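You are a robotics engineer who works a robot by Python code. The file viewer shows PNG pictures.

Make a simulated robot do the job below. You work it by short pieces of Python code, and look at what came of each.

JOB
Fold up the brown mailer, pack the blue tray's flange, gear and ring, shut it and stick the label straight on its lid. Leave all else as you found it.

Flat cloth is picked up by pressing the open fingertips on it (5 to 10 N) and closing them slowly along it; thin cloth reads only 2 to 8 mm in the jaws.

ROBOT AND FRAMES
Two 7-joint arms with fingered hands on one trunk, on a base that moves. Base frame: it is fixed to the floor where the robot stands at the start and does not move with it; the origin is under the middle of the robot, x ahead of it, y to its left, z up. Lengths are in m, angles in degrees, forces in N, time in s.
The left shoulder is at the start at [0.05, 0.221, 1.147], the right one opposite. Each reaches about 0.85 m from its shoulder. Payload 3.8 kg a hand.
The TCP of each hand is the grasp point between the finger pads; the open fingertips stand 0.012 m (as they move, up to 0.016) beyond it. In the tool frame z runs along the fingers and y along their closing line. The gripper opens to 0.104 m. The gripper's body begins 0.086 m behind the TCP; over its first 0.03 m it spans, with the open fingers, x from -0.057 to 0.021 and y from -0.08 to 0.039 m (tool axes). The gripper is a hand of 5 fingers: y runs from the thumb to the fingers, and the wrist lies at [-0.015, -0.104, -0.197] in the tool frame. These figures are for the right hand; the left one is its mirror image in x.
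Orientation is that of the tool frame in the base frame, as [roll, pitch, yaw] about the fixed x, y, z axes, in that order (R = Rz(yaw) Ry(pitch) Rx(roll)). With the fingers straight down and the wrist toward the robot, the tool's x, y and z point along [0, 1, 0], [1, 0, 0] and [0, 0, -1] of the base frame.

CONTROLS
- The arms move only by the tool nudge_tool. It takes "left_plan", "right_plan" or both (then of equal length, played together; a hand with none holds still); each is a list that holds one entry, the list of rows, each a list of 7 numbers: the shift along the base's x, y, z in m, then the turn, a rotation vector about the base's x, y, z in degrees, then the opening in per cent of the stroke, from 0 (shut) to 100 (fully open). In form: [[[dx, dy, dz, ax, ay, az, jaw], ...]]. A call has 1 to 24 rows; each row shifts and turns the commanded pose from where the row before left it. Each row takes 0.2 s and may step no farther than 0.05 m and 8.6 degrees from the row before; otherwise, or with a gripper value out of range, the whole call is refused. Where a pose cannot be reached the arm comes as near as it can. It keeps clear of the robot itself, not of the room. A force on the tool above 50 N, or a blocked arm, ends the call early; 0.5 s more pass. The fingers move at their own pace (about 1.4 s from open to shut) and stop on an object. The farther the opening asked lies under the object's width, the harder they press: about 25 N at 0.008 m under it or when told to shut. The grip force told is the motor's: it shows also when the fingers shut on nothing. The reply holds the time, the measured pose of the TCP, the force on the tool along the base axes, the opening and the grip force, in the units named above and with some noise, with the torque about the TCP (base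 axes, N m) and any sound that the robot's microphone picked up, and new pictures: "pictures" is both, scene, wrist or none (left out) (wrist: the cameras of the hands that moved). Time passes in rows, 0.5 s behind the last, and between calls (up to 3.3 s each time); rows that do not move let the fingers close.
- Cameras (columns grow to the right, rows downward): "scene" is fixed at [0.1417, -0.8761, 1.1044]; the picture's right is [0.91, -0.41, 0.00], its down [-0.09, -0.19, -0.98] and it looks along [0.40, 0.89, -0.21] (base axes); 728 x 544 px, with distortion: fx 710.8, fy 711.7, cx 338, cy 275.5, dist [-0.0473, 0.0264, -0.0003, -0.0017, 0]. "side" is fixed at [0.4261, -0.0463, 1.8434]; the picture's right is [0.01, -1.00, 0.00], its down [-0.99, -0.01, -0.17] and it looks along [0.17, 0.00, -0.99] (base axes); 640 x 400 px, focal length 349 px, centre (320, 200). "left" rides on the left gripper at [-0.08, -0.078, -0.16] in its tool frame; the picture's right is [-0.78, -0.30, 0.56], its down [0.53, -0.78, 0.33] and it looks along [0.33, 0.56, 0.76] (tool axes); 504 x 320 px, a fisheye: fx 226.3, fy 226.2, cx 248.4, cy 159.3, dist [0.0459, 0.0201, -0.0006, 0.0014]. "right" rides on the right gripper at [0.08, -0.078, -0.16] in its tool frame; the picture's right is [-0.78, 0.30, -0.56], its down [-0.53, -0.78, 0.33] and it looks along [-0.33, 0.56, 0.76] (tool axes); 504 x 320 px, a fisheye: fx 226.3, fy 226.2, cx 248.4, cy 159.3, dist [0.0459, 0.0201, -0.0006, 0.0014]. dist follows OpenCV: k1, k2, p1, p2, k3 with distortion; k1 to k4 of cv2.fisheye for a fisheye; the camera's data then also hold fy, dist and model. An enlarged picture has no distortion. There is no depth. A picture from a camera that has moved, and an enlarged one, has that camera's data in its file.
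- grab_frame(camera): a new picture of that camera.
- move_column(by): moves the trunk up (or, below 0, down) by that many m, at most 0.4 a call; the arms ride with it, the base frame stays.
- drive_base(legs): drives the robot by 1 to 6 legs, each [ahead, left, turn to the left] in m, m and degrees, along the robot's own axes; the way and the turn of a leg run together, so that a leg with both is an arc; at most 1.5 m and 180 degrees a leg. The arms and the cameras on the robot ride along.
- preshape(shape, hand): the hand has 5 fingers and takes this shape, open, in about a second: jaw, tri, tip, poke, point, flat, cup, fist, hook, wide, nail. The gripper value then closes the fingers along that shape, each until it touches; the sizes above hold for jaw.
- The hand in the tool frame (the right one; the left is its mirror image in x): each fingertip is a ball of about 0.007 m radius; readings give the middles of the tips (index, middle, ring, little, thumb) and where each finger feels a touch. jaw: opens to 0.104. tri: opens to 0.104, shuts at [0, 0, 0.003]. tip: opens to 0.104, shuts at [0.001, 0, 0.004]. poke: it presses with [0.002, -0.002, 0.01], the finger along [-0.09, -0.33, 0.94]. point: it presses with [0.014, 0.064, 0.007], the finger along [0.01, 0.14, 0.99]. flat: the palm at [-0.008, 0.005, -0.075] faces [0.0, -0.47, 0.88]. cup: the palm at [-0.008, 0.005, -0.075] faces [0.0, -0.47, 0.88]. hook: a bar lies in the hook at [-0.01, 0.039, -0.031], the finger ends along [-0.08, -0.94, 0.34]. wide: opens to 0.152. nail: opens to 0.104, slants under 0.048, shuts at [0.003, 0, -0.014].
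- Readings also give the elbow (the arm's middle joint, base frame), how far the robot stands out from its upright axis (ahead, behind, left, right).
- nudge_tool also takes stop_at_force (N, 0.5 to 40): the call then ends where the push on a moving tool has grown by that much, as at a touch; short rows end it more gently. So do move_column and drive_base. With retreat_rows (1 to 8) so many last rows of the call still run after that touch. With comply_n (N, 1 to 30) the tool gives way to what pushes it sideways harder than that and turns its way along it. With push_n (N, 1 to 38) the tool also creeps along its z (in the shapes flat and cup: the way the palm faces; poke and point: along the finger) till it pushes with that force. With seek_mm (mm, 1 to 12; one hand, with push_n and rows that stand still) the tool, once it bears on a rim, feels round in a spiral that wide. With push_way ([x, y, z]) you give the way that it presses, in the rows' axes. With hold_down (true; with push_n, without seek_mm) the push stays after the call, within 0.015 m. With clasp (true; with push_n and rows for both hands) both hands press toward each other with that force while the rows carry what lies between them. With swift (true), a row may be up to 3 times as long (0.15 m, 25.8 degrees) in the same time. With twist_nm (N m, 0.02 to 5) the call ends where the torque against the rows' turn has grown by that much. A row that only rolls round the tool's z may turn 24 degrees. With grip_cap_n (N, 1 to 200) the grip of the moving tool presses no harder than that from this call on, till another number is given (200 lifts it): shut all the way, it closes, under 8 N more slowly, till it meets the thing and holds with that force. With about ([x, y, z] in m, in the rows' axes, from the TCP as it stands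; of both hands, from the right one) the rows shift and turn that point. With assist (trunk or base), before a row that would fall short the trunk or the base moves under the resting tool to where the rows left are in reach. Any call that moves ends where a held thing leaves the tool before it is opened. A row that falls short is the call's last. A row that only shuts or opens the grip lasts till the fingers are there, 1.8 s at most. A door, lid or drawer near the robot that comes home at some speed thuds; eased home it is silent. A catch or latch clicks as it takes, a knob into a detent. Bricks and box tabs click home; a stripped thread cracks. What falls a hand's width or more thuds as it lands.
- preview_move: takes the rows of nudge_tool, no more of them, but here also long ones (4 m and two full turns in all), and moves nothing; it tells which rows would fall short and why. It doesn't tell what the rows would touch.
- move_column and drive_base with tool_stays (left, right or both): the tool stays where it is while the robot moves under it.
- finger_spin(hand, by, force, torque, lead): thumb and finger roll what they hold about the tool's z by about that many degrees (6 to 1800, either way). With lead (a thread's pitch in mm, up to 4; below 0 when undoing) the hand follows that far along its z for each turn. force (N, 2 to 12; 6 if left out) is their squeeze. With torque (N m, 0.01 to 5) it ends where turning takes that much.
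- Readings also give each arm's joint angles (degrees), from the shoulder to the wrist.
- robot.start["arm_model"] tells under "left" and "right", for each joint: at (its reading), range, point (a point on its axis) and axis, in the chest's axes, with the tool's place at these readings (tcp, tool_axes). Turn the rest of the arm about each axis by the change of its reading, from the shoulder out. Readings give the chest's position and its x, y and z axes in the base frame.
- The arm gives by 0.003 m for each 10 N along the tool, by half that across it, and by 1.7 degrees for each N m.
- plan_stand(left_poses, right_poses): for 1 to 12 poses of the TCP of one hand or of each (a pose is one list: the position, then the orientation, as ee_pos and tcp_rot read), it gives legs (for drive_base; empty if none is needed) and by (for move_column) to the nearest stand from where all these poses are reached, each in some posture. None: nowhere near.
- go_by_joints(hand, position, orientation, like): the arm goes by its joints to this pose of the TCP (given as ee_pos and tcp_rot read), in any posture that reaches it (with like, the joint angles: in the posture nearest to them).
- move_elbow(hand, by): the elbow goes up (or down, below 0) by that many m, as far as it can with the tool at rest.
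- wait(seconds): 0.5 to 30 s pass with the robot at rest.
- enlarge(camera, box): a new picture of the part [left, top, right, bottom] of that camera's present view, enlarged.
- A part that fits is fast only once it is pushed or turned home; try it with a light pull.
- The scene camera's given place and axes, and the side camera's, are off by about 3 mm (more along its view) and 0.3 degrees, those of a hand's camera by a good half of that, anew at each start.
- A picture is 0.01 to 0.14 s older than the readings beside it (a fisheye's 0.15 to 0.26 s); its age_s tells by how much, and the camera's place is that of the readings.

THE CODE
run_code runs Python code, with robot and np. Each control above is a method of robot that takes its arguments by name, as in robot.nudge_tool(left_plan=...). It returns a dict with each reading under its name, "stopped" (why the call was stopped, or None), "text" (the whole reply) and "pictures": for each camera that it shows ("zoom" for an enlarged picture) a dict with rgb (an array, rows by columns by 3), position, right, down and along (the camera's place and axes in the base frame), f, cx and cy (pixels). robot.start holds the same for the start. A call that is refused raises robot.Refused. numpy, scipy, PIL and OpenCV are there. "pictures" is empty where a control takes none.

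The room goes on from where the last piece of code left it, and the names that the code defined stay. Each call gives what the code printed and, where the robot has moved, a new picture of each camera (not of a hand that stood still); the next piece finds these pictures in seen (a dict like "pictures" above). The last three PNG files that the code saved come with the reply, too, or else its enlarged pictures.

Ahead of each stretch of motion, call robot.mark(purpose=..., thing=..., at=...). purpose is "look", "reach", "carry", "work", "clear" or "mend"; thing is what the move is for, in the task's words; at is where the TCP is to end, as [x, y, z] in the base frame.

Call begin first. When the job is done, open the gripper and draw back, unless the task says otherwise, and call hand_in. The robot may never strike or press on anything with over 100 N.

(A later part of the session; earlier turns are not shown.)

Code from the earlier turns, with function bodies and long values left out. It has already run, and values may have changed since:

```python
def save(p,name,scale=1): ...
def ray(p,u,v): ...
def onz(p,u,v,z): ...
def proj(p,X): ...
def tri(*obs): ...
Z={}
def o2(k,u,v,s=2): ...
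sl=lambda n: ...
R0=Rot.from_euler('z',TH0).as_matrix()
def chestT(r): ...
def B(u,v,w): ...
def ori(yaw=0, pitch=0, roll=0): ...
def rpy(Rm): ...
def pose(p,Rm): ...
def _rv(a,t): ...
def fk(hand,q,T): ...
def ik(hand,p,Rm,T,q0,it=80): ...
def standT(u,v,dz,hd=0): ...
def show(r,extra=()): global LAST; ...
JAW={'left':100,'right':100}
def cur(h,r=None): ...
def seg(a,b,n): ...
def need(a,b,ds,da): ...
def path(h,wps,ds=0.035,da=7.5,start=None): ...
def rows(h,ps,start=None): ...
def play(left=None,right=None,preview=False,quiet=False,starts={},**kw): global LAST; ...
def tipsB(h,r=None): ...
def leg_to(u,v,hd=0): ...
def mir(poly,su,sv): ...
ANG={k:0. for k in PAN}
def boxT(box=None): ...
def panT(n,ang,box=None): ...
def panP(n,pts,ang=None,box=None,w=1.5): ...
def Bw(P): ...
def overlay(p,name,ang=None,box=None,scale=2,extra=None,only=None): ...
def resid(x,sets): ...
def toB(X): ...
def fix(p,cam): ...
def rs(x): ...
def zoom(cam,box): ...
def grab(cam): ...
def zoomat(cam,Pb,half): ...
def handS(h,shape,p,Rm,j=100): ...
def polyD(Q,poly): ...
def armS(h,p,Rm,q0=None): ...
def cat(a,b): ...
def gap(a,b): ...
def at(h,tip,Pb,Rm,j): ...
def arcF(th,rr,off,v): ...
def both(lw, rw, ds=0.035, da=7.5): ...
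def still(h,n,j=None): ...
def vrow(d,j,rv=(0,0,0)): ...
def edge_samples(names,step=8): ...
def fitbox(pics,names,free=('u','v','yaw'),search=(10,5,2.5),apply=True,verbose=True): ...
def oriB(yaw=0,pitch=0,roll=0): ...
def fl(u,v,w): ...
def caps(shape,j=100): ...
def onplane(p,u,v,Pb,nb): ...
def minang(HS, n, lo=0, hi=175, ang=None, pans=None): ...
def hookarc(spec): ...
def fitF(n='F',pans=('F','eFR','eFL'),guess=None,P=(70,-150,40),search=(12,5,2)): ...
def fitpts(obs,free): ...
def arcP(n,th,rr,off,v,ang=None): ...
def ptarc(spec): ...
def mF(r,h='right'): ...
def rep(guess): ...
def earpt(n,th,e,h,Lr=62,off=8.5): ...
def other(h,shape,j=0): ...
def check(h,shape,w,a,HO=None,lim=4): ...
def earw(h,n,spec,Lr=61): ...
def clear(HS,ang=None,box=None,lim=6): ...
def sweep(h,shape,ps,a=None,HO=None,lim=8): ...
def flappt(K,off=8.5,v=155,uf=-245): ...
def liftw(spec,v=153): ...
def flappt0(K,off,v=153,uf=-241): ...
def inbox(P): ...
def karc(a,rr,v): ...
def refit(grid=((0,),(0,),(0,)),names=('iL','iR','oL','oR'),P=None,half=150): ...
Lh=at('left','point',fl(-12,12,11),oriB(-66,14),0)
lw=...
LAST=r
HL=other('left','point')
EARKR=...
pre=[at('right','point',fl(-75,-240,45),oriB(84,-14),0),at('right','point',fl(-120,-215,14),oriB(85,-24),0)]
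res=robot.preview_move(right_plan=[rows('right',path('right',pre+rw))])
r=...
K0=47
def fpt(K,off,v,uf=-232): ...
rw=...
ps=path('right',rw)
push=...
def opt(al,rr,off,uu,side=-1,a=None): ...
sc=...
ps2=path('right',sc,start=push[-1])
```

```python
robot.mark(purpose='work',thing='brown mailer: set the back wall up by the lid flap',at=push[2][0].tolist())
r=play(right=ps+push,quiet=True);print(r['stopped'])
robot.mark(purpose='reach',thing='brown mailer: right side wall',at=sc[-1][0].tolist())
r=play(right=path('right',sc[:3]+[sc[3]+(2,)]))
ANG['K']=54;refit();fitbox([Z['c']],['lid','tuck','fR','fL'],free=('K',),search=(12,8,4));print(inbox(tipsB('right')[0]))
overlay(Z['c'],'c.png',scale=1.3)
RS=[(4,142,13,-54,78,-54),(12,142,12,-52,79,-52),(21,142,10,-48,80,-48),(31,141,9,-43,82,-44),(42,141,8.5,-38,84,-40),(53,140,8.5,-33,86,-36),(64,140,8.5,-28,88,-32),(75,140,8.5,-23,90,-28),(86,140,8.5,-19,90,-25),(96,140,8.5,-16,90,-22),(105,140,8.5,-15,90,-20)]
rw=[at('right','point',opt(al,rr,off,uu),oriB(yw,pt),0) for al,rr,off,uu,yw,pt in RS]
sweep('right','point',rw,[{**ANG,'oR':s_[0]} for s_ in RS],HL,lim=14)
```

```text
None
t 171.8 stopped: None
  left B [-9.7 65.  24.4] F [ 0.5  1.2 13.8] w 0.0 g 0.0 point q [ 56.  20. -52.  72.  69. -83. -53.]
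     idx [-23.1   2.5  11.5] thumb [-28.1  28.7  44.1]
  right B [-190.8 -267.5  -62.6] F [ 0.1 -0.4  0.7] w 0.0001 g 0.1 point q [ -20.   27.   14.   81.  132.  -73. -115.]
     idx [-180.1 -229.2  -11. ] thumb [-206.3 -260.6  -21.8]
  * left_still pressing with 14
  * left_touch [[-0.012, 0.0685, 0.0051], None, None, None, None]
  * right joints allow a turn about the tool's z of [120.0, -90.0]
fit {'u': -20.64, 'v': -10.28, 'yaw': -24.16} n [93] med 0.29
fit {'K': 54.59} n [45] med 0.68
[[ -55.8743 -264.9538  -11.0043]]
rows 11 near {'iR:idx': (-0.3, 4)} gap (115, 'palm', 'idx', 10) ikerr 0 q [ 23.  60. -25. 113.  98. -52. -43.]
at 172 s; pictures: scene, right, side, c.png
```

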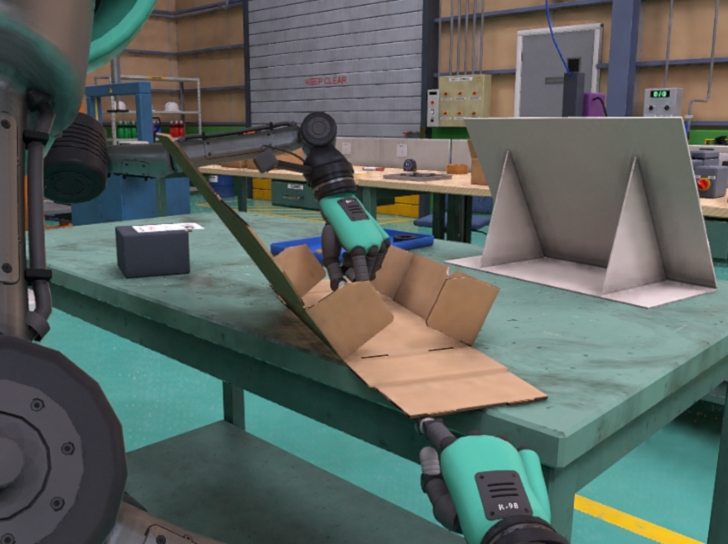

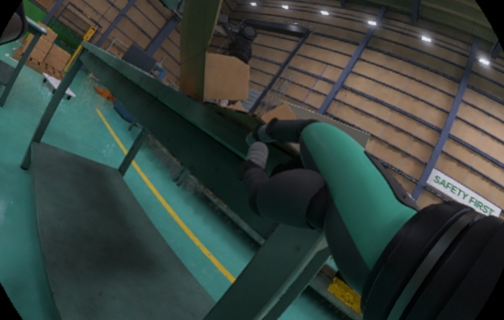

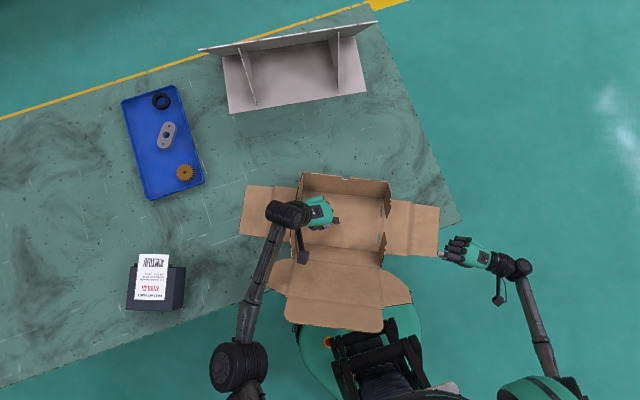

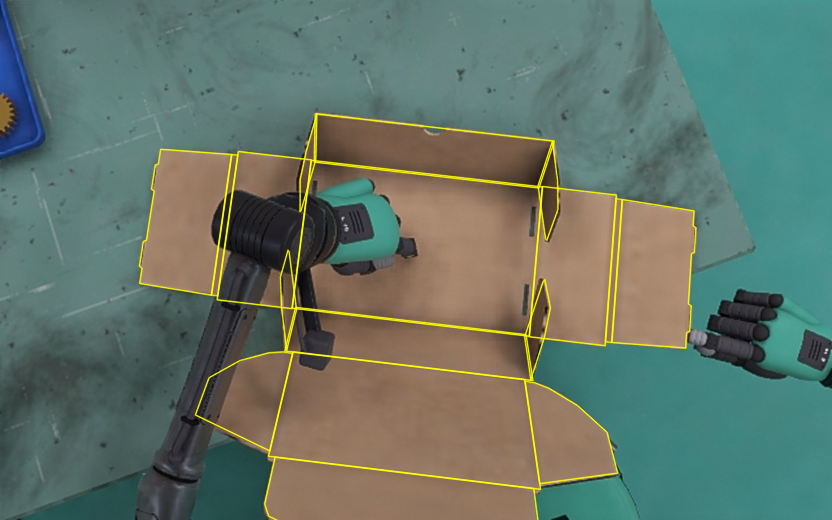

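```python
robot.mark(purpose='work',thing='brown mailer: raise the right side wall',at=rw[-1][0].tolist())
ps=path('right',[w+(2,) for w in rw[:5]]+[w+(1,) for w in rw[5:]])
r=play(right=ps+[ps[-1]]*3,quiet=True);print(r['stopped'],mF(r),r.get('right_touch'),inbox(tipsB('right')[0]).round(1))
ANG.update(oR=100,sR=4,iR=3,eFR=100,eKR=100)
refit(names=('iL','oL','F'));overlay(Z['c'],'c.png',scale=1.3)
Z['d']=zoomat('left',fl(0,-110,70),100);overlay(Z['d'],'d.png',scale=1.3)
```

```text
None [-0.31 -0.44  0.2 ] [[0.01, 0.0692, 0.0051], None, None, None, None] [[-18.1 -91.7 142.5]]
fit {'u': -21.69, 'v': -9.54, 'yaw': -24.44} n [70] med 0.2
at 176 s; pictures: scene, right, side, c.png, d.png
```

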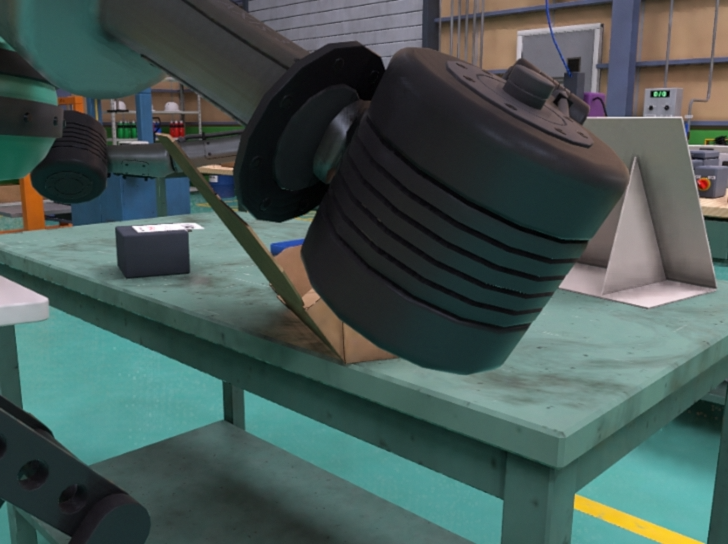

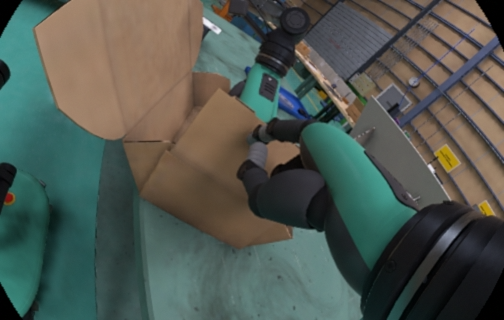

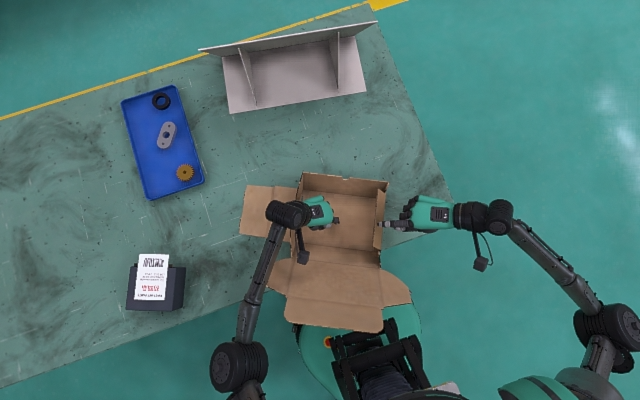

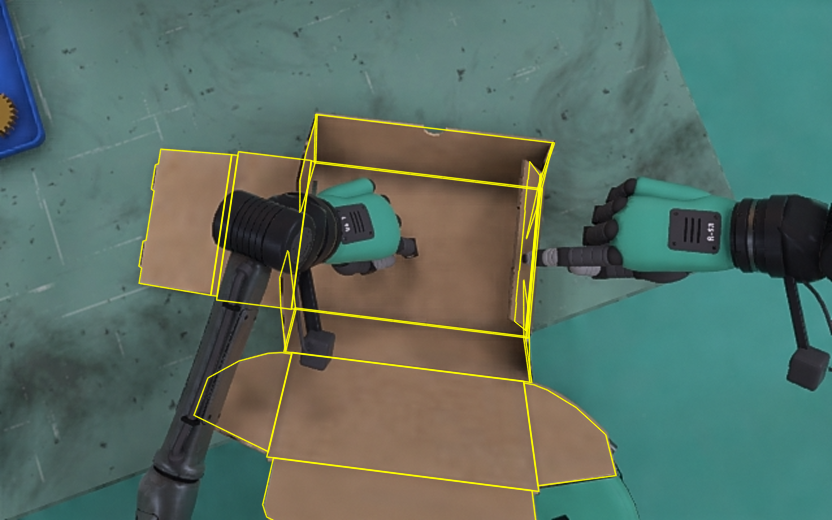

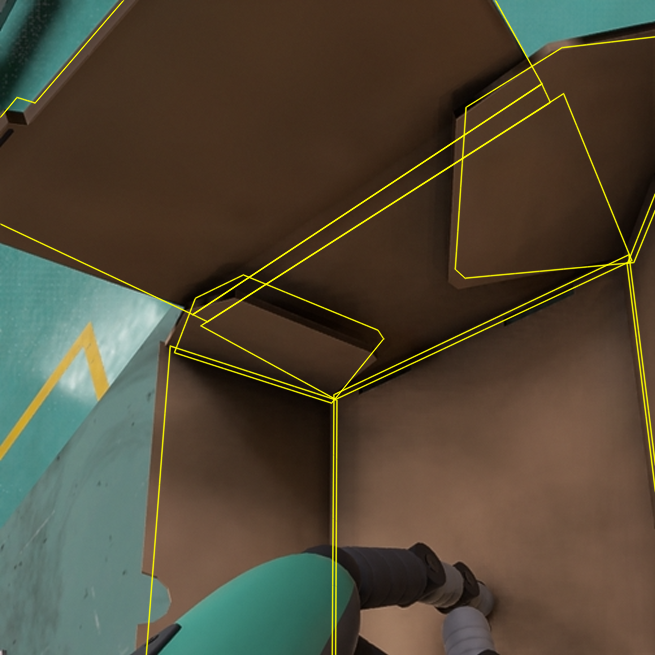

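```python
RS=[(94,140,8.5,-15,90,-24),(82,140,8.5,-15,90,-27),(70,140,9,-15,90,-30),(58,140,10,-15,90,-33),(47,140,12,-15,90,-35)]
ANG.update(sR=0,iR=0)
rw=[at('right','point',opt(al,rr,off,uu),oriB(yw,pt),0) for al,rr,off,uu,yw,pt in RS]
robot.mark(purpose='clear',thing='brown mailer: right side wall',at=rw[-1][0].tolist())
r=play(right=rw,quiet=True)
r=robot.preshape(shape='jaw',hand='right');JAW['right']=100;LAST=r;print(r.get('right_touch'),inbox(tipsB('right')).round())
ANG.update(oR=50,sR=3,iR=2,eFR=84,eKR=84)
refit(names=('iL','oL','F'));fitbox([Z['c']],['oR','iR'],free=('oR','sR'),search=(12,6,3));fitbox([Z['c']],['lid','tuck','fR','fL'],free=('K',),search=(8,4));fitbox([Z['c']],['F'],free=('F',),search=(8,4))
Z['d']=zoomat('side',fl(-5,125,60),45);overlay(Z['d'],'d.png',scale=1.6,only=['eKL','eFL','K','F'])
def chamf(n,th,Lr,rad,ins=0):
    # ball centre on the ear's chamfer
    wall=n[1];su=1 if wall=='F' else -1;sv=1 if n[2]=='L' else -1
    h=70.8-(Lr-46.9)*12.7/24.8;nh,nl=0.890,0.456
    a={**ANG,wall:th};P_=panP(n,[(su*(77.5+h+rad*nh),sv*(118.3+Lr+rad*nl),1.5)],a)[0]
    return P_-sv*ins*boxT()[:3,1]
def Apose(K,F,Lr,dz=0,roll=80,ins=4,vfix=None):
    Pt=chamf('eKL',K,Lr,7.5,ins);Pi=chamf('eFL',F,Lr,7,ins);vax=boxT()[:3,1]
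    if vfix is not None: Pt=Pt+vax*(vfix[0]-inbox(Pt)[0,1]);Pi=Pi+vax*(vfix[1]-inbox(Pi)[0,1])
    dv=(Pi-Pt)@vax;d=Pi-Pt-vax*dv;span=np.linalg.norm(d);y=d/span
    z=-vax*np.sin(np.radians(roll))-np.array([0,0,1])*np.cos(np.radians(roll));z-=y*(z@y);z/=np.linalg.norm(z)
    Rm=R0@np.c_[np.cross(y,z),y,z];mid=(Pt+Pi)/2+[0,0,dz]
    return (Bw(mid)[0]-Rm@np.array([0,-0.5,2.5])/1000,Rm,float(np.clip((span-14)/1.04,0,100)))
HR=other('right','jaw',100)
for K,F,Lr in ((54.6,62.3,64),(66,71,63),(78,81,62),(90,90,61)):
    w=Apose(K,F,Lr);print(K,round(w[2]),inbox(toB(w[0])).round(1),check('left','tip',w,{**ANG,'K':K,'F':F},HR,lim=14))
```

```text
None [[  -5. -228.   94.]
 [  12. -232.   87.]
 [  27. -232.   90.]
 [  44. -246.  102.]
 [  -2. -318.   29.]]
fit {'u': -21.74, 'v': -9.69, 'yaw': -24.43} n [70] med 0.24
fit {'oR': 53.26, 'sR': -16.2} n [41] med 1.56
fit {'K': 55.04} n [46] med 0.72
fit {'F': 62.4} n [26] med 0.1
54.6 95 [[ -6.1 125.5  94.9]] ({'eFL:idx': -0.3, 'eKL:th': 0.1}, (337, 'fin', 'idx'), 0, [41, 20, -18, 52, 109, -76, -7])
66 67 [[ -3.7 125.4  90.1]] ({'eFL:idx': -0.3, 'eKL:th': 0.5}, (336, 'fin', 'idx'), 0, [42, 20, -18, 50, 108, -76, -8])
78 38 [[ -1.9 125.3  82. ]] ({'eFL:idx': -0.3, 'eKL:th': 0.5}, (335, 'fin', 'idx'), 0, [43, 19, -19, 47, 108, -76, -8])
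90 13 [[  0.3 125.2  72. ]] ({'eFL:idx': -0.3, 'eKL:th': 0.2}, (335, 'fin', 'idx'), 0, [44, 18, -18, 43, 109, -77, -14])
at 178 s; pictures: scene, right, left, side, d.png
```

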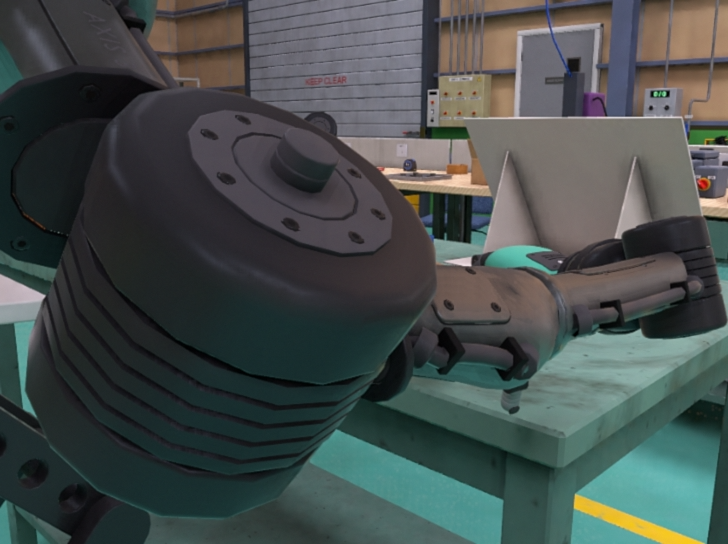

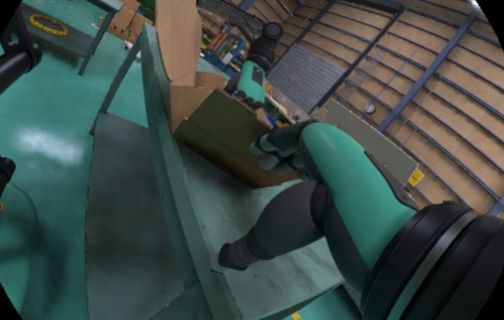

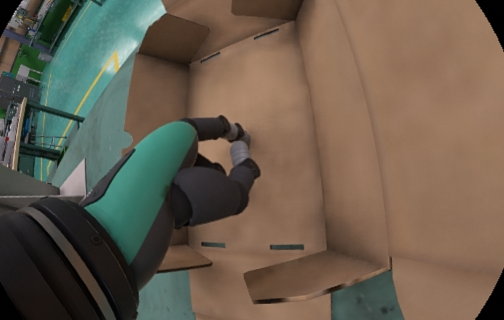

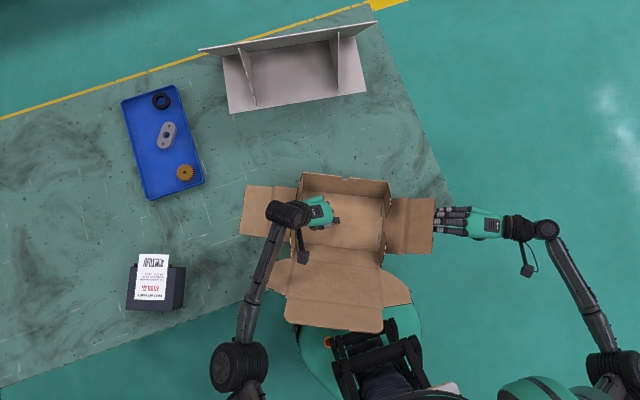

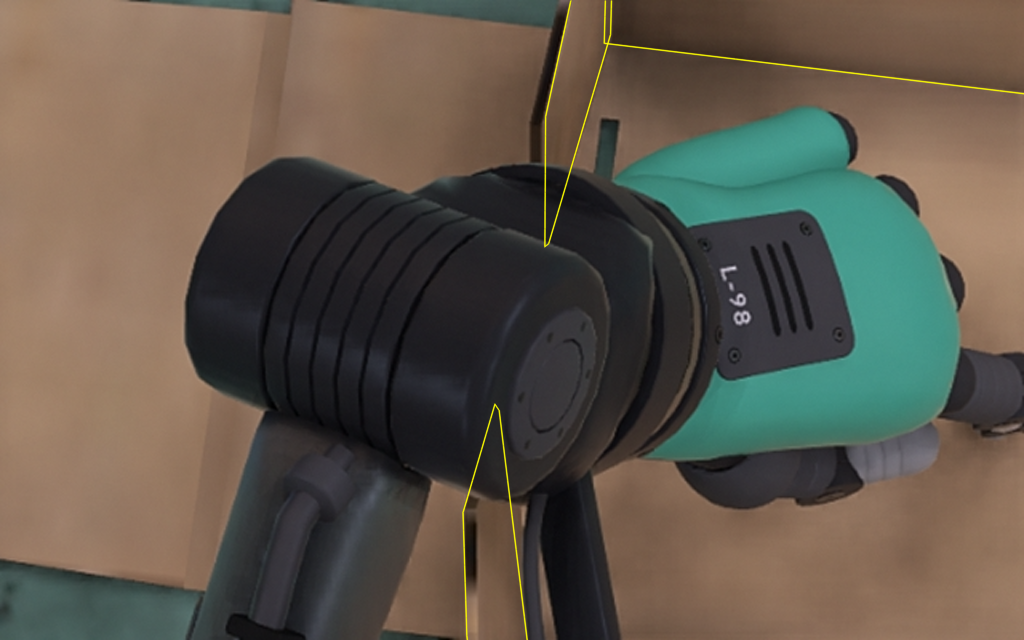

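```python
ANG.update(oR=47,sR=2,iR=2,eKL=82.5,eFL=84.5)
wA=Apose(55,62.4,64,dz=14)
pL,RL=cur('left')
Rmid=seg((pL,RL,0),wA,2)[0][1]
lw=[(pL+[0,0,0.04],RL,0,2),(Bw(fl(-8,95,128))[0],Rmid,0)]
lw2=[(Bw(fl(-6,128,122))[0],wA[1],100),(wA[0],wA[1],100,2)]
ps=path('left',lw);sweep('left','point',ps,ANG,HR,lim=15)
ps2=path('left',lw2,start=(*lw[-1][:2],100));sweep('left','tip',[(*lw[-1][:2],100)]+ps2,ANG,HR,lim=15)
res=robot.preview_move(left_plan=[rows('left',ps+ps2)]);print(res['text'][:100])
robot.mark(purpose='reach',thing='brown mailer: left ears, to hold both end walls upright',at=wA[0].tolist())
r=play(left=ps,quiet=True)
r=robot.preshape(shape='tip',hand='left');JAW['left']=100;LAST=r
r=play(left=path('left',lw2));print(inbox(tipsB('left')).round(1),toB(r['left_elbow']).round(),r['left_fingertips'])
refit(names=('iL','oL','F','lid','tuck'));fitbox([Z['c']],['lid','tuck','fR','fL'],free=('K',),search=(8,4));fitbox([Z['c']],['F'],free=('F',),search=(8,4))
Z['d']=zoomat('side',fl(-5,125,80),45);overlay(Z['d'],'d.png',scale=1.6,only=['eKL','eFL','K','F'],extra=tipsB('left')[[0,4]])
Z['e']=zoomat('left',fl(-5,125,80),75);overlay(Z['e'],'e.png',scale=1.4,only=['eKL','eFL','K','F'])
```

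```text
rows 10 near {} gap (228, 'fin', 'idx', 1) ikerr 0 q [ 59.  18. -32.  54.  92. -90. -30.]
rows 11 near {'eFL:idx': (13.6, 10), 'eKL:th': (14.2, 10)} gap (276, 'fin', 'idx', 0) ikerr 0 q [ 41.  21. -17.  55. 108. -76.  -4.]
every row is in reach
left fingertips at the last pose, as now bent (base frame): [[0.609, 0.012, 0.
t 184.2 stopped: None
  left B [ 22.6 103.2 106. ] F [0.4 0.2 0.6] w 0.0946 g 0.1 tip q [ 40.  20. -16.  56. 107. -75.  -4.]
     idx [ 75.5  77.5 104.7] thumb [-32.  127.5 107.8]
  right B [-134.8 -261.4   62. ] F [ 0.9 -0.9  0.5] w 0.1011 g 0.1 jaw q [-15.  54.   9. 103. 126. -61. -84.]
     idx [-119.7 -212.8   93. ] thumb [-155.3 -304.5   27. ]
  * left joints allow a turn about the tool's z of [30.0, -100.0]
[[ 52.5 119.6 104.7]
 [-10.5 168.4 105.6]
 [-14.8 179.   90.9]
 [-15.8 189.   80.1]
 [-66.1 120.6 107.8]] [[-319.  323.  164.]] [[-0.0006, 0.0588, 0.0016], [0.0087, -0.0041, -0.0465], [0.0251, -0.0079, -0.0544], [0.0375, -0.0086, -0.0624], [-0.0003, -0.0598, 0.0003]]
fit {'u': -21.73, 'v': -9.66, 'yaw': -24.41} n [75] med 0.23
fit {'K': 54.87} n [61] med 0.81
fit {'F': 62.43} n [26] med 0.1
at 187 s; pictures: scene, left, side, d.png, e.png
```

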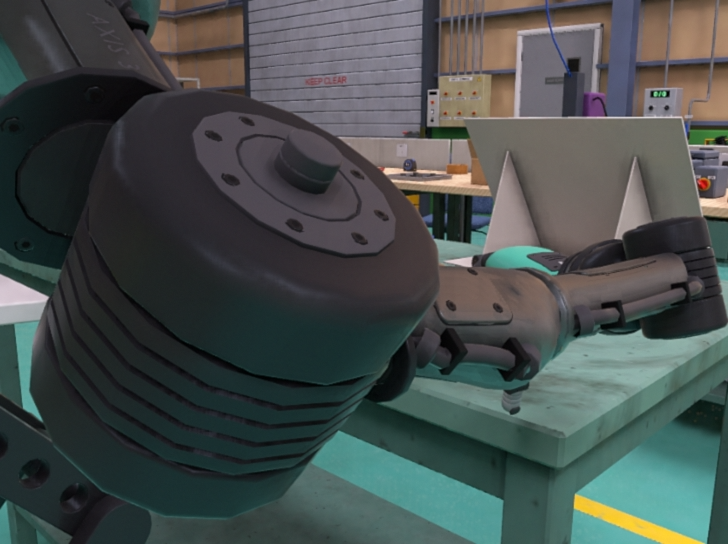

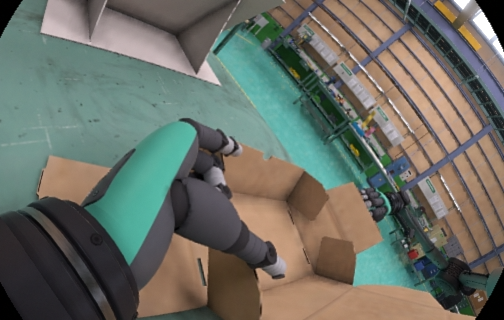

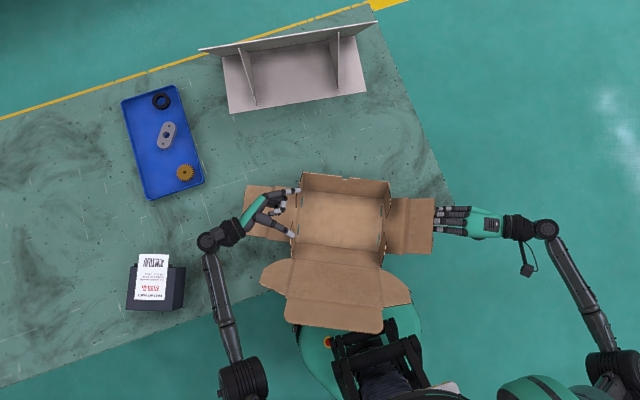

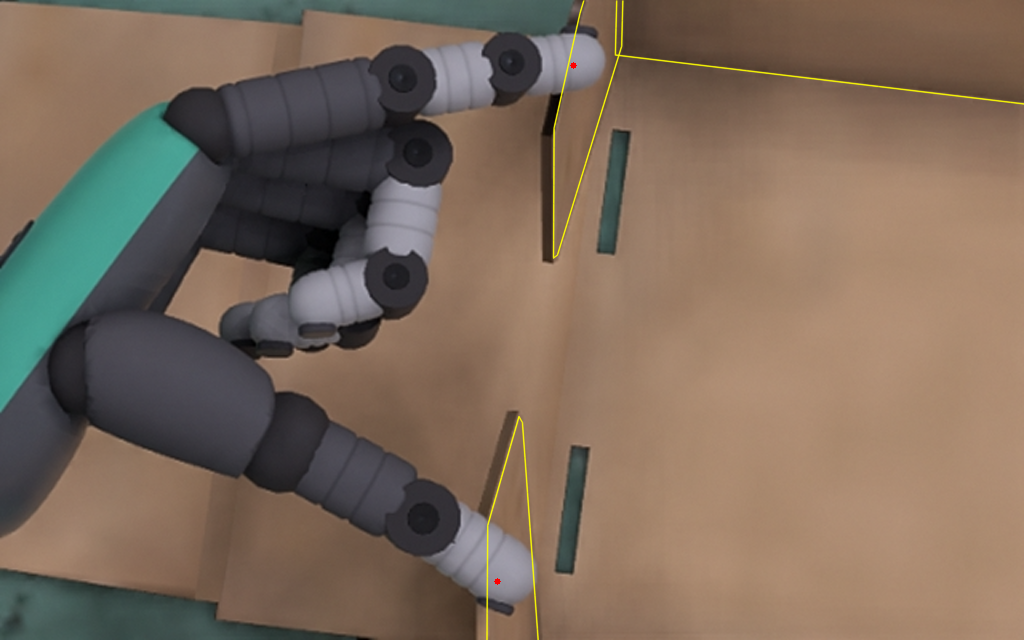

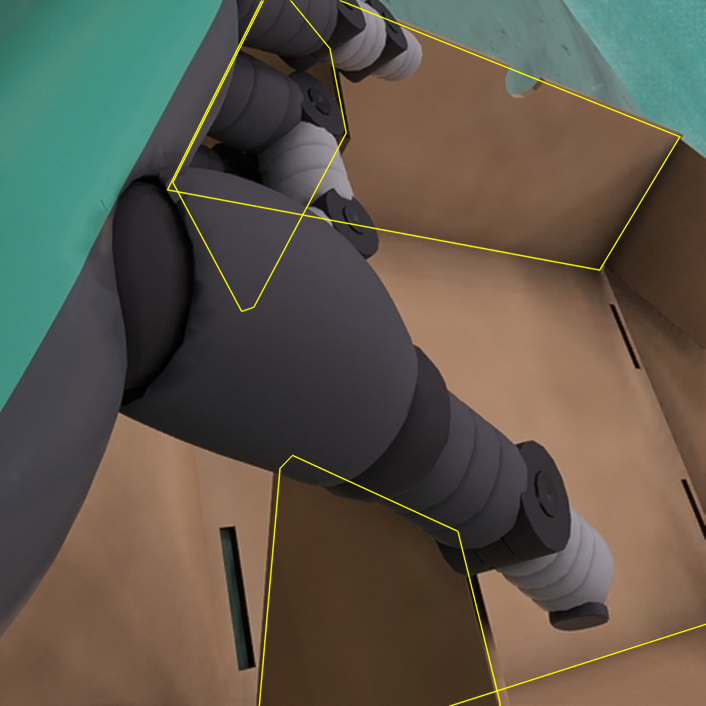

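```python
AS=[(55,62.4,64,2),(57,64,64,-2),(61,67,63.6,-3),(65,70,63.3,-3),(69,73,63,-3),(73,76,62.6,-3),(77,79,62.2,-3),(81,82,61.8,-3),(84,85,61.4,-3),(87,87,61,-3)]
ps=[Apose(K,F,Lr,dz,ins=4) for K,F,Lr,dz in AS]
print([round(w[2]) for w in ps])
robot.mark(purpose='work',thing='brown mailer: stand both end walls up by their ears',at=ps[-1][0].tolist())
r=play(left=path('left',[ps[0]+(2,)]+[w+(2,) for w in ps[1:]])+[ps[-1]]*3);print(inbox(tipsB('left'))[[0,4]].round(1))
ANG.update(K=85,F=85)
refit(names=('iL','oL'),half=140);fitbox([Z['c']],['F'],free=('F',),search=(20,8,4))
overlay(Z['c'],'c.png',scale=1.5)
Z['e']=zoomat('left',fl(-5,60,70),110);overlay(Z['e'],'e.png',scale=1.4,only=['eKL','eFL','K','F','eKR','eFR'])
```

```text
[94, 89, 79, 69, 59, 50, 41, 32, 25, 20]
t 191.4 stopped: None
  left B [ 29.4 105.   75.3] F [-0.6 -0.4 -0.4] w 0.0203 g 0.1 tip q [ 43.  17. -16.  44. 107. -77. -12.]
     idx [43.1 93.6 74.8] thumb [ 10.9 109.9  75. ]
  right B [-134.8 -261.4   62. ] F [ 0.7  0.4 -0.9] w 0.1011 g 0.1 jaw q [-15.  54.   9. 103. 126. -61. -84.]
     idx [-119.7 -212.8   93. ] thumb [-155.3 -304.5   27. ]
  * left_mean force [0.01, -0.15, 0.13]
  * right_mean force [-0.19, -0.02, -0.06]
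  * left joints allow a turn about the tool's z of [20.0, -90.0]
[[ 16.4 120.8  74.8]
 [-19.7 122.3  75. ]]
fit {'u': -19.53, 'v': -11.08, 'yaw': -25.27} n [42] med 0.27
fit {'F': 85.0} n [0] med 0.0
at 191 s; pictures: scene, left, side, c.png, e.png
```

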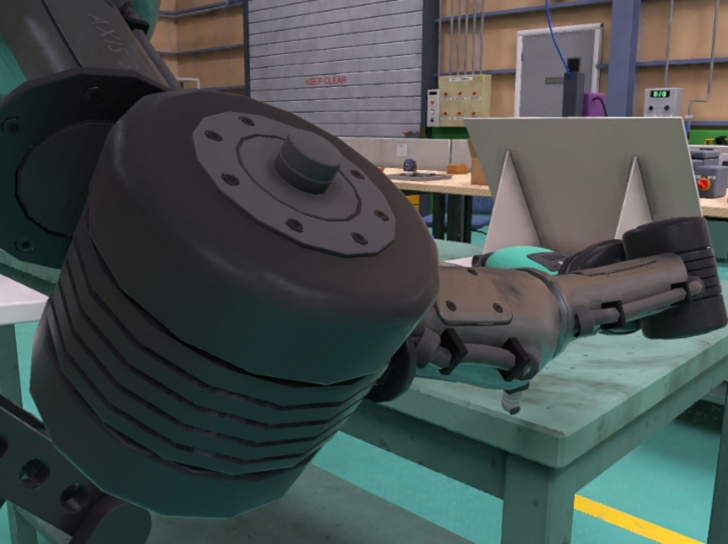

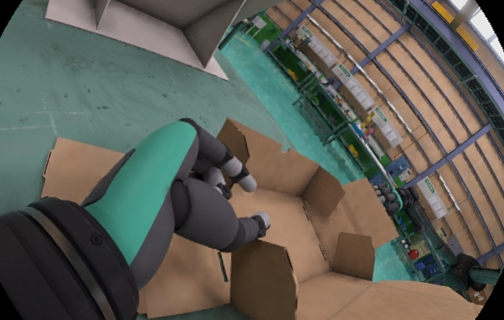

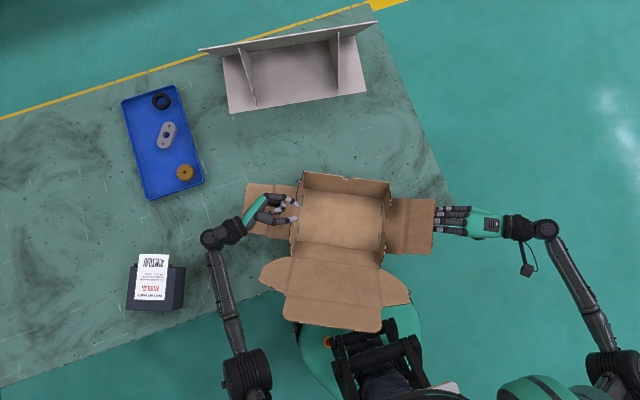

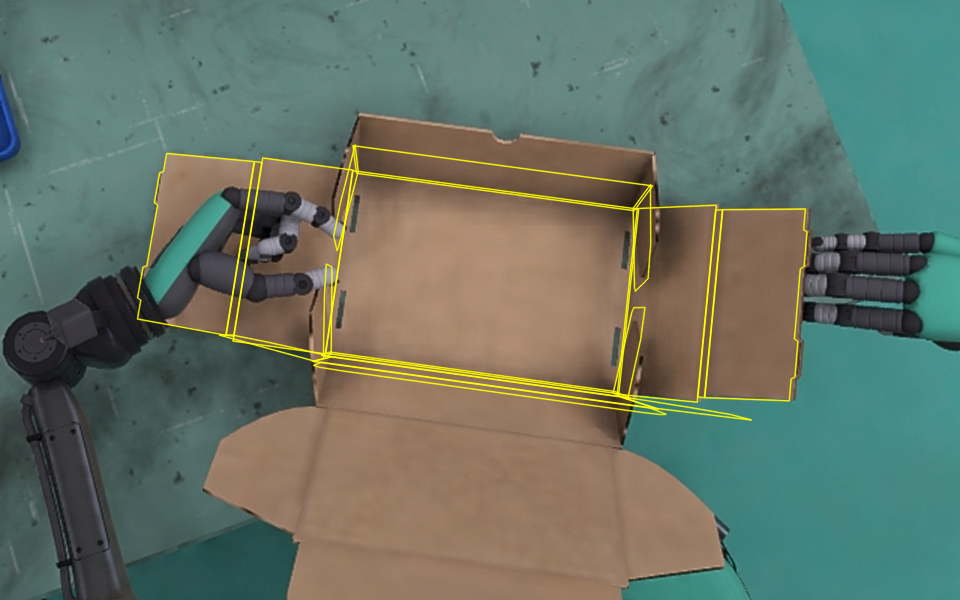

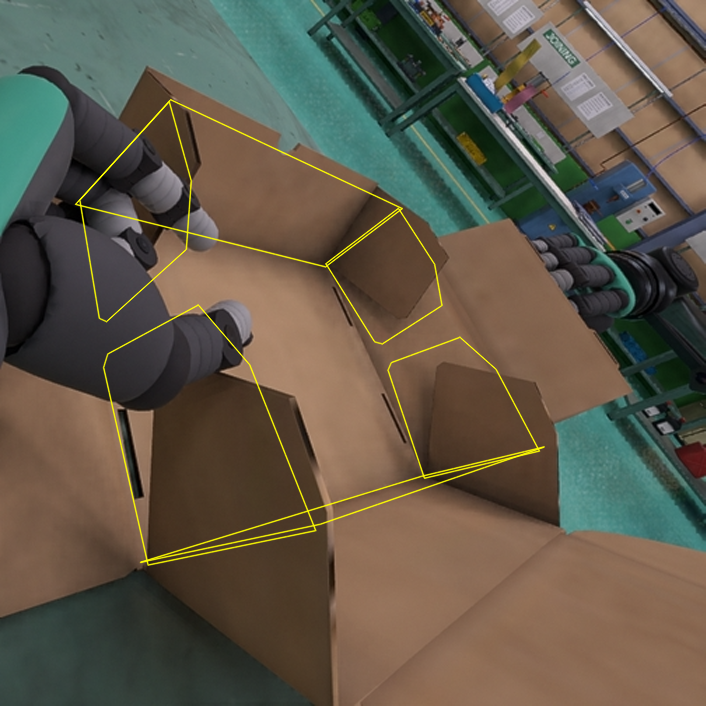

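```python
ANG.update(K=53,F=60)
refit(names=('iL','oL'),half=150);fitbox([Z['c']],['F'],free=('F',),search=(10,6,3));fitbox([Z['c']],['lid','tuck','fR','fL'],free=('K',),search=(10,6,3))
def Apose2(Pt,Pi,roll=80,j=None):
    vax=boxT()[:3,1];dv=(Pi-Pt)@vax;d=Pi-Pt-vax*dv;span=np.linalg.norm(d);y=d/span
    z=-vax*np.sin(np.radians(roll))-np.array([0,0,1])*np.cos(np.radians(roll));z-=y*(z@y);z/=np.linalg.norm(z)
    Rm=R0@np.c_[np.cross(y,z),y,z];mid=(Pt+Pi)/2
    return (Bw(mid)[0]-Rm@np.array([0,-0.5,2.0])/1000,Rm,float(np.clip((span-14.5)/1.04,0,100)) if j is None else j)
def stage1(K,dz,Lr=53,iw=None):
    Pt=chamf('eKL',K,Lr,7.5,4)+[0,0,dz];b=inbox(Pt)[0];wi=iw
    return Apose2(Pt,fl(b[0]+np.sqrt(118.5**2-(wi-b[2])**2),b[1]-1,wi),j=100)
pL,RL=cur('left');K0=ANG['K']
w0=stage1(K0,12,iw=112)
robot.mark(purpose='mend',thing='brown mailer: left back ear',at=w0[0].tolist())
r=play(left=path('left',[(pL+[0,0,0.03],RL,20,3),w0+(6,)]),quiet=True);print(inbox(tipsB('left'))[[0,4]].round(1),inbox(chamf('eKL',K0,53,7.5,4)).round(1))
refit(names=('iL','oL'),half=150);fitbox([Z['c']],['F'],free=('F',),search=(10,6,3));fitbox([Z['c']],['lid','tuck','fR','fL'],free=('K',),search=(10,6,3));K0=ANG['K']
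w1=stage1(K0,-5,iw=101)
r=play(left=path('left',[w1+(4,)])+[w1]*3,quiet=True);print(inbox(tipsB('left'))[[0,4]].round(1),mF(r,'left'),r.get('left_touch'),r['left_fingertips'][4])
Z['d']=zoomat('side',fl(-15,125,80),45);overlay(Z['d'],'d.png',scale=1.3,only=['eKL','eFL','K','F'],extra=tipsB('left')[[0,4]])
```

```text
fit {'u': -19.95, 'v': -10.86, 'yaw': -25.39} n [41] med 0.34
fit {'F': 63.68} n [26] med 0.12
fit {'K': 55.05} n [61] med 1.2
[[ 37.5 119.8 109.7]
 [-64.3 122.9 105.3]] [[-74.2 121.7  94.5]]
fit {'u': -19.97, 'v': -10.72, 'yaw': -25.41} n [40] med 0.21
fit {'F': 63.62} n [26] med 0.14
fit {'K': 55.08} n [61] med 1.24
[[ 39.1 118.7 104. ]
 [-74.  120.9  94.5]] [0.05 0.77 3.91] [None, None, None, None, [0.0025, -0.0583, -0.0042]] [-0.0016, -0.0598, 0.0015]
at 196 s; pictures: scene, left, side, d.png
```

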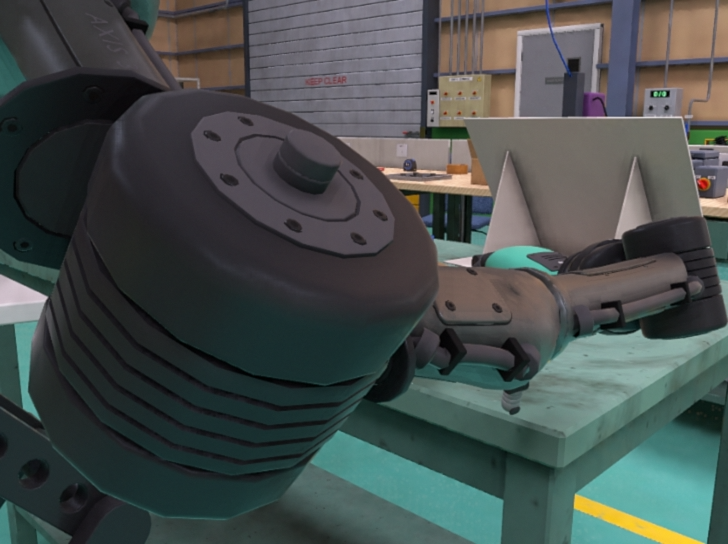

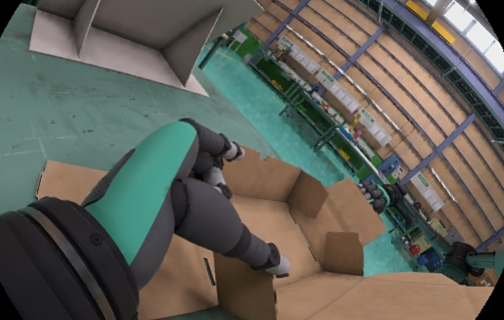

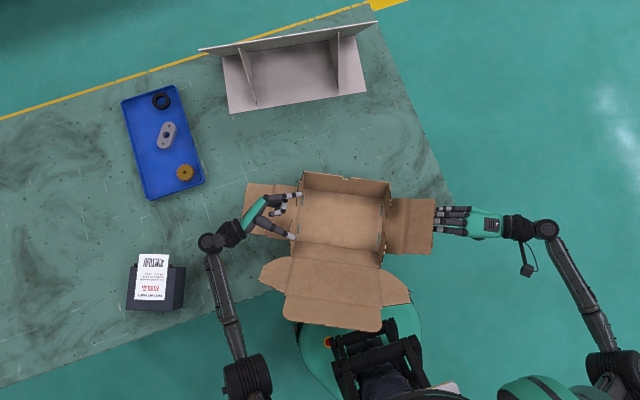

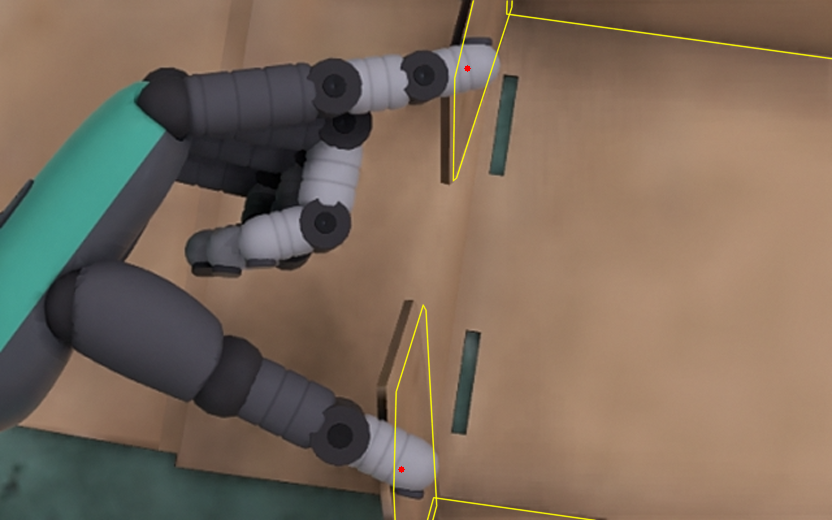

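```python
import inspect
for c in ['scene','left','right']:
    p=grab(c); overlay(p,f'/tmp/{c}_o.png',scale=2)
```

```text
at 196 s; pictures: scene_o.png, left_o.png, right_o.png
```

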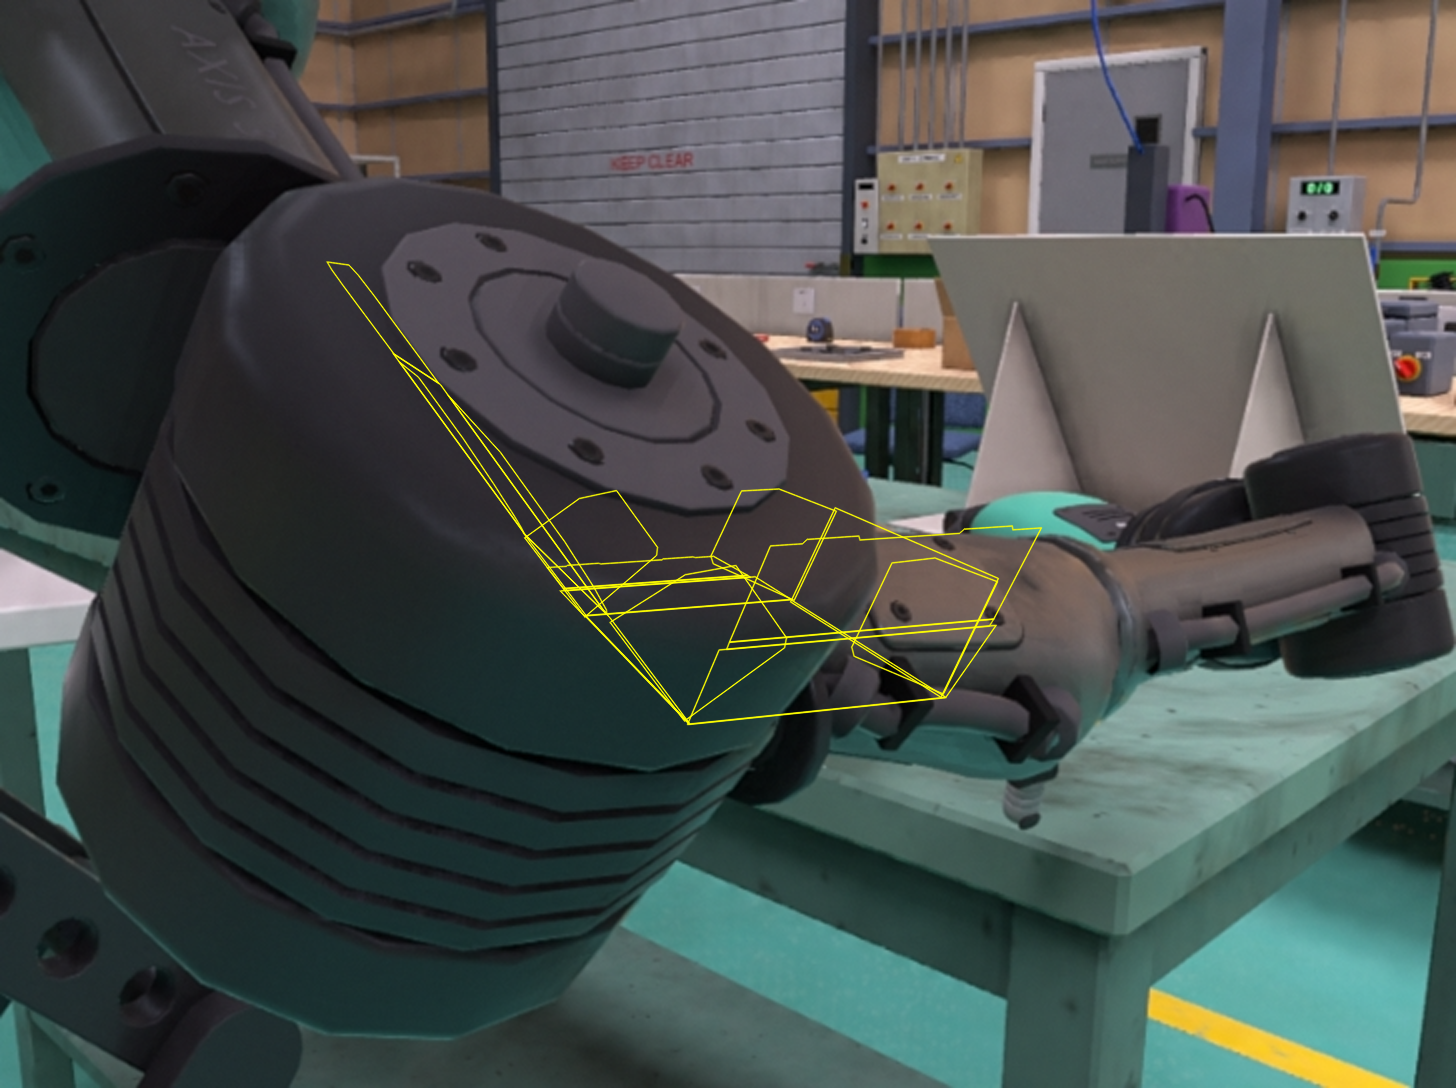

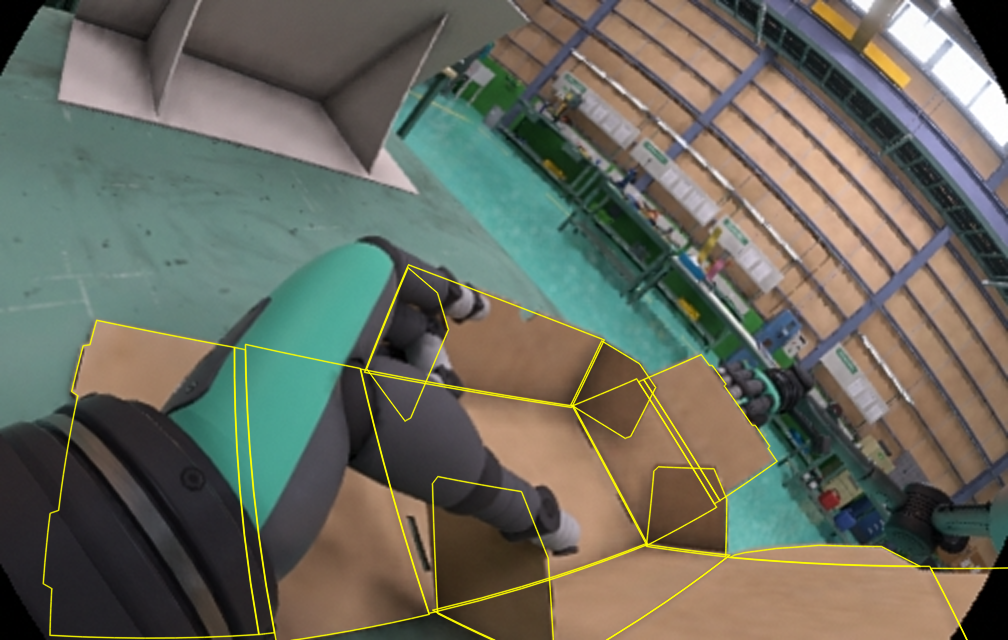

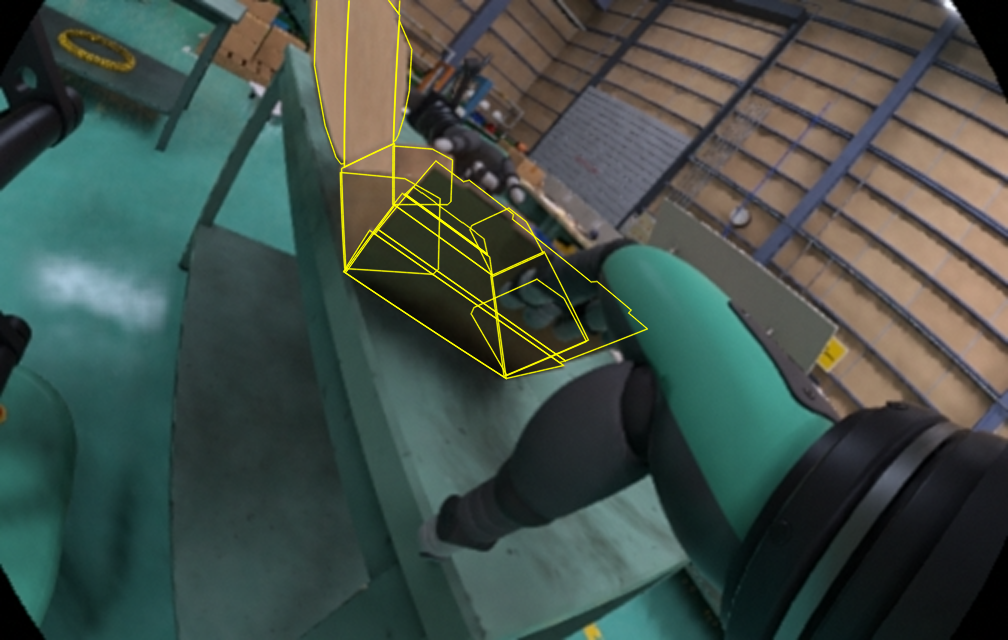

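```python
z=zoomat('side',fl(0,0,50),130); overlay(z,'/tmp/s.png',scale=1,extra=tipsB('left')[[0,4]])
print(inbox(tipsB('left')).round(1), inbox(tipsB('right')).round(1))
for K in (55,60,65,70,75,80,85,90):
    print(K,inbox(chamf('eKL',K,53,7.5,4))[0].round(1),inbox(chamf('eFL',K,53,7,4))[0].round(1))
for K,iw in ((55,101),(60,99),(65,95),(70,90)):
    w=stage1(K,-5,iw=iw);print(K,inbox(toB(w[0]))[0].round(1),check('left','tip',w,{**ANG,'K':K}))
```

```text
[[ 39.1 118.7 104. ]
 [-17.1 169.8  99.7]
 [-20.  181.5  83.1]
 [-20.  190.2  74. ]
 [-74.  120.9  94.5]] [[  -3.7 -225.4   93.1]
 [  13.2 -225.    93. ]
 [  30.  -226.2   95.5]
 [  46.2 -239.6  109.9]
 [   3.5 -323.5   27.1]]
55 [-74.3 121.7  94.5] [ 74.1 119.7  94.1]
60 [-66.2 121.7  93.9] [ 66.  119.7  93.5]
65 [-58.2 121.7  92.5] [ 58.  119.7  92.1]
70 [-50.4 121.7  90.5] [ 50.2 119.7  90.1]
75 [-42.7 121.7  87.8] [ 42.6 119.7  87.4]
80 [-35.3 121.7  84.4] [ 35.3 119.7  84. ]
85 [-28.3 121.7  80.4] [ 28.2 119.7  80. ]
90 [-21.6 121.7  75.9] [ 21.6 119.7  75.4]
55 [-14.9 123.1  95.6] ({'eKL:th': -4.6}, None, 0, [40, 18, -13, 50, 109, -79, -15])
60 [ -6.7 123.1  94.3] ({'eKL:th': -4.5}, None, 0, [42, 17, -14, 47, 108, -79, -16])
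65 [  1.4 123.1  91.6] ({'eFL:idx': 2.0, 'eKL:th': -4.3}, None, 0, [45, 16, -15, 43, 107, -79, -16])
70 [  9.3 123.1  88.1] ({'eFL:idx': -3.0, 'eKL:th': -4.2}, None, 0, [47, 15, -16, 38, 107, -79, -17])
at 196 s; pictures: s.png
```

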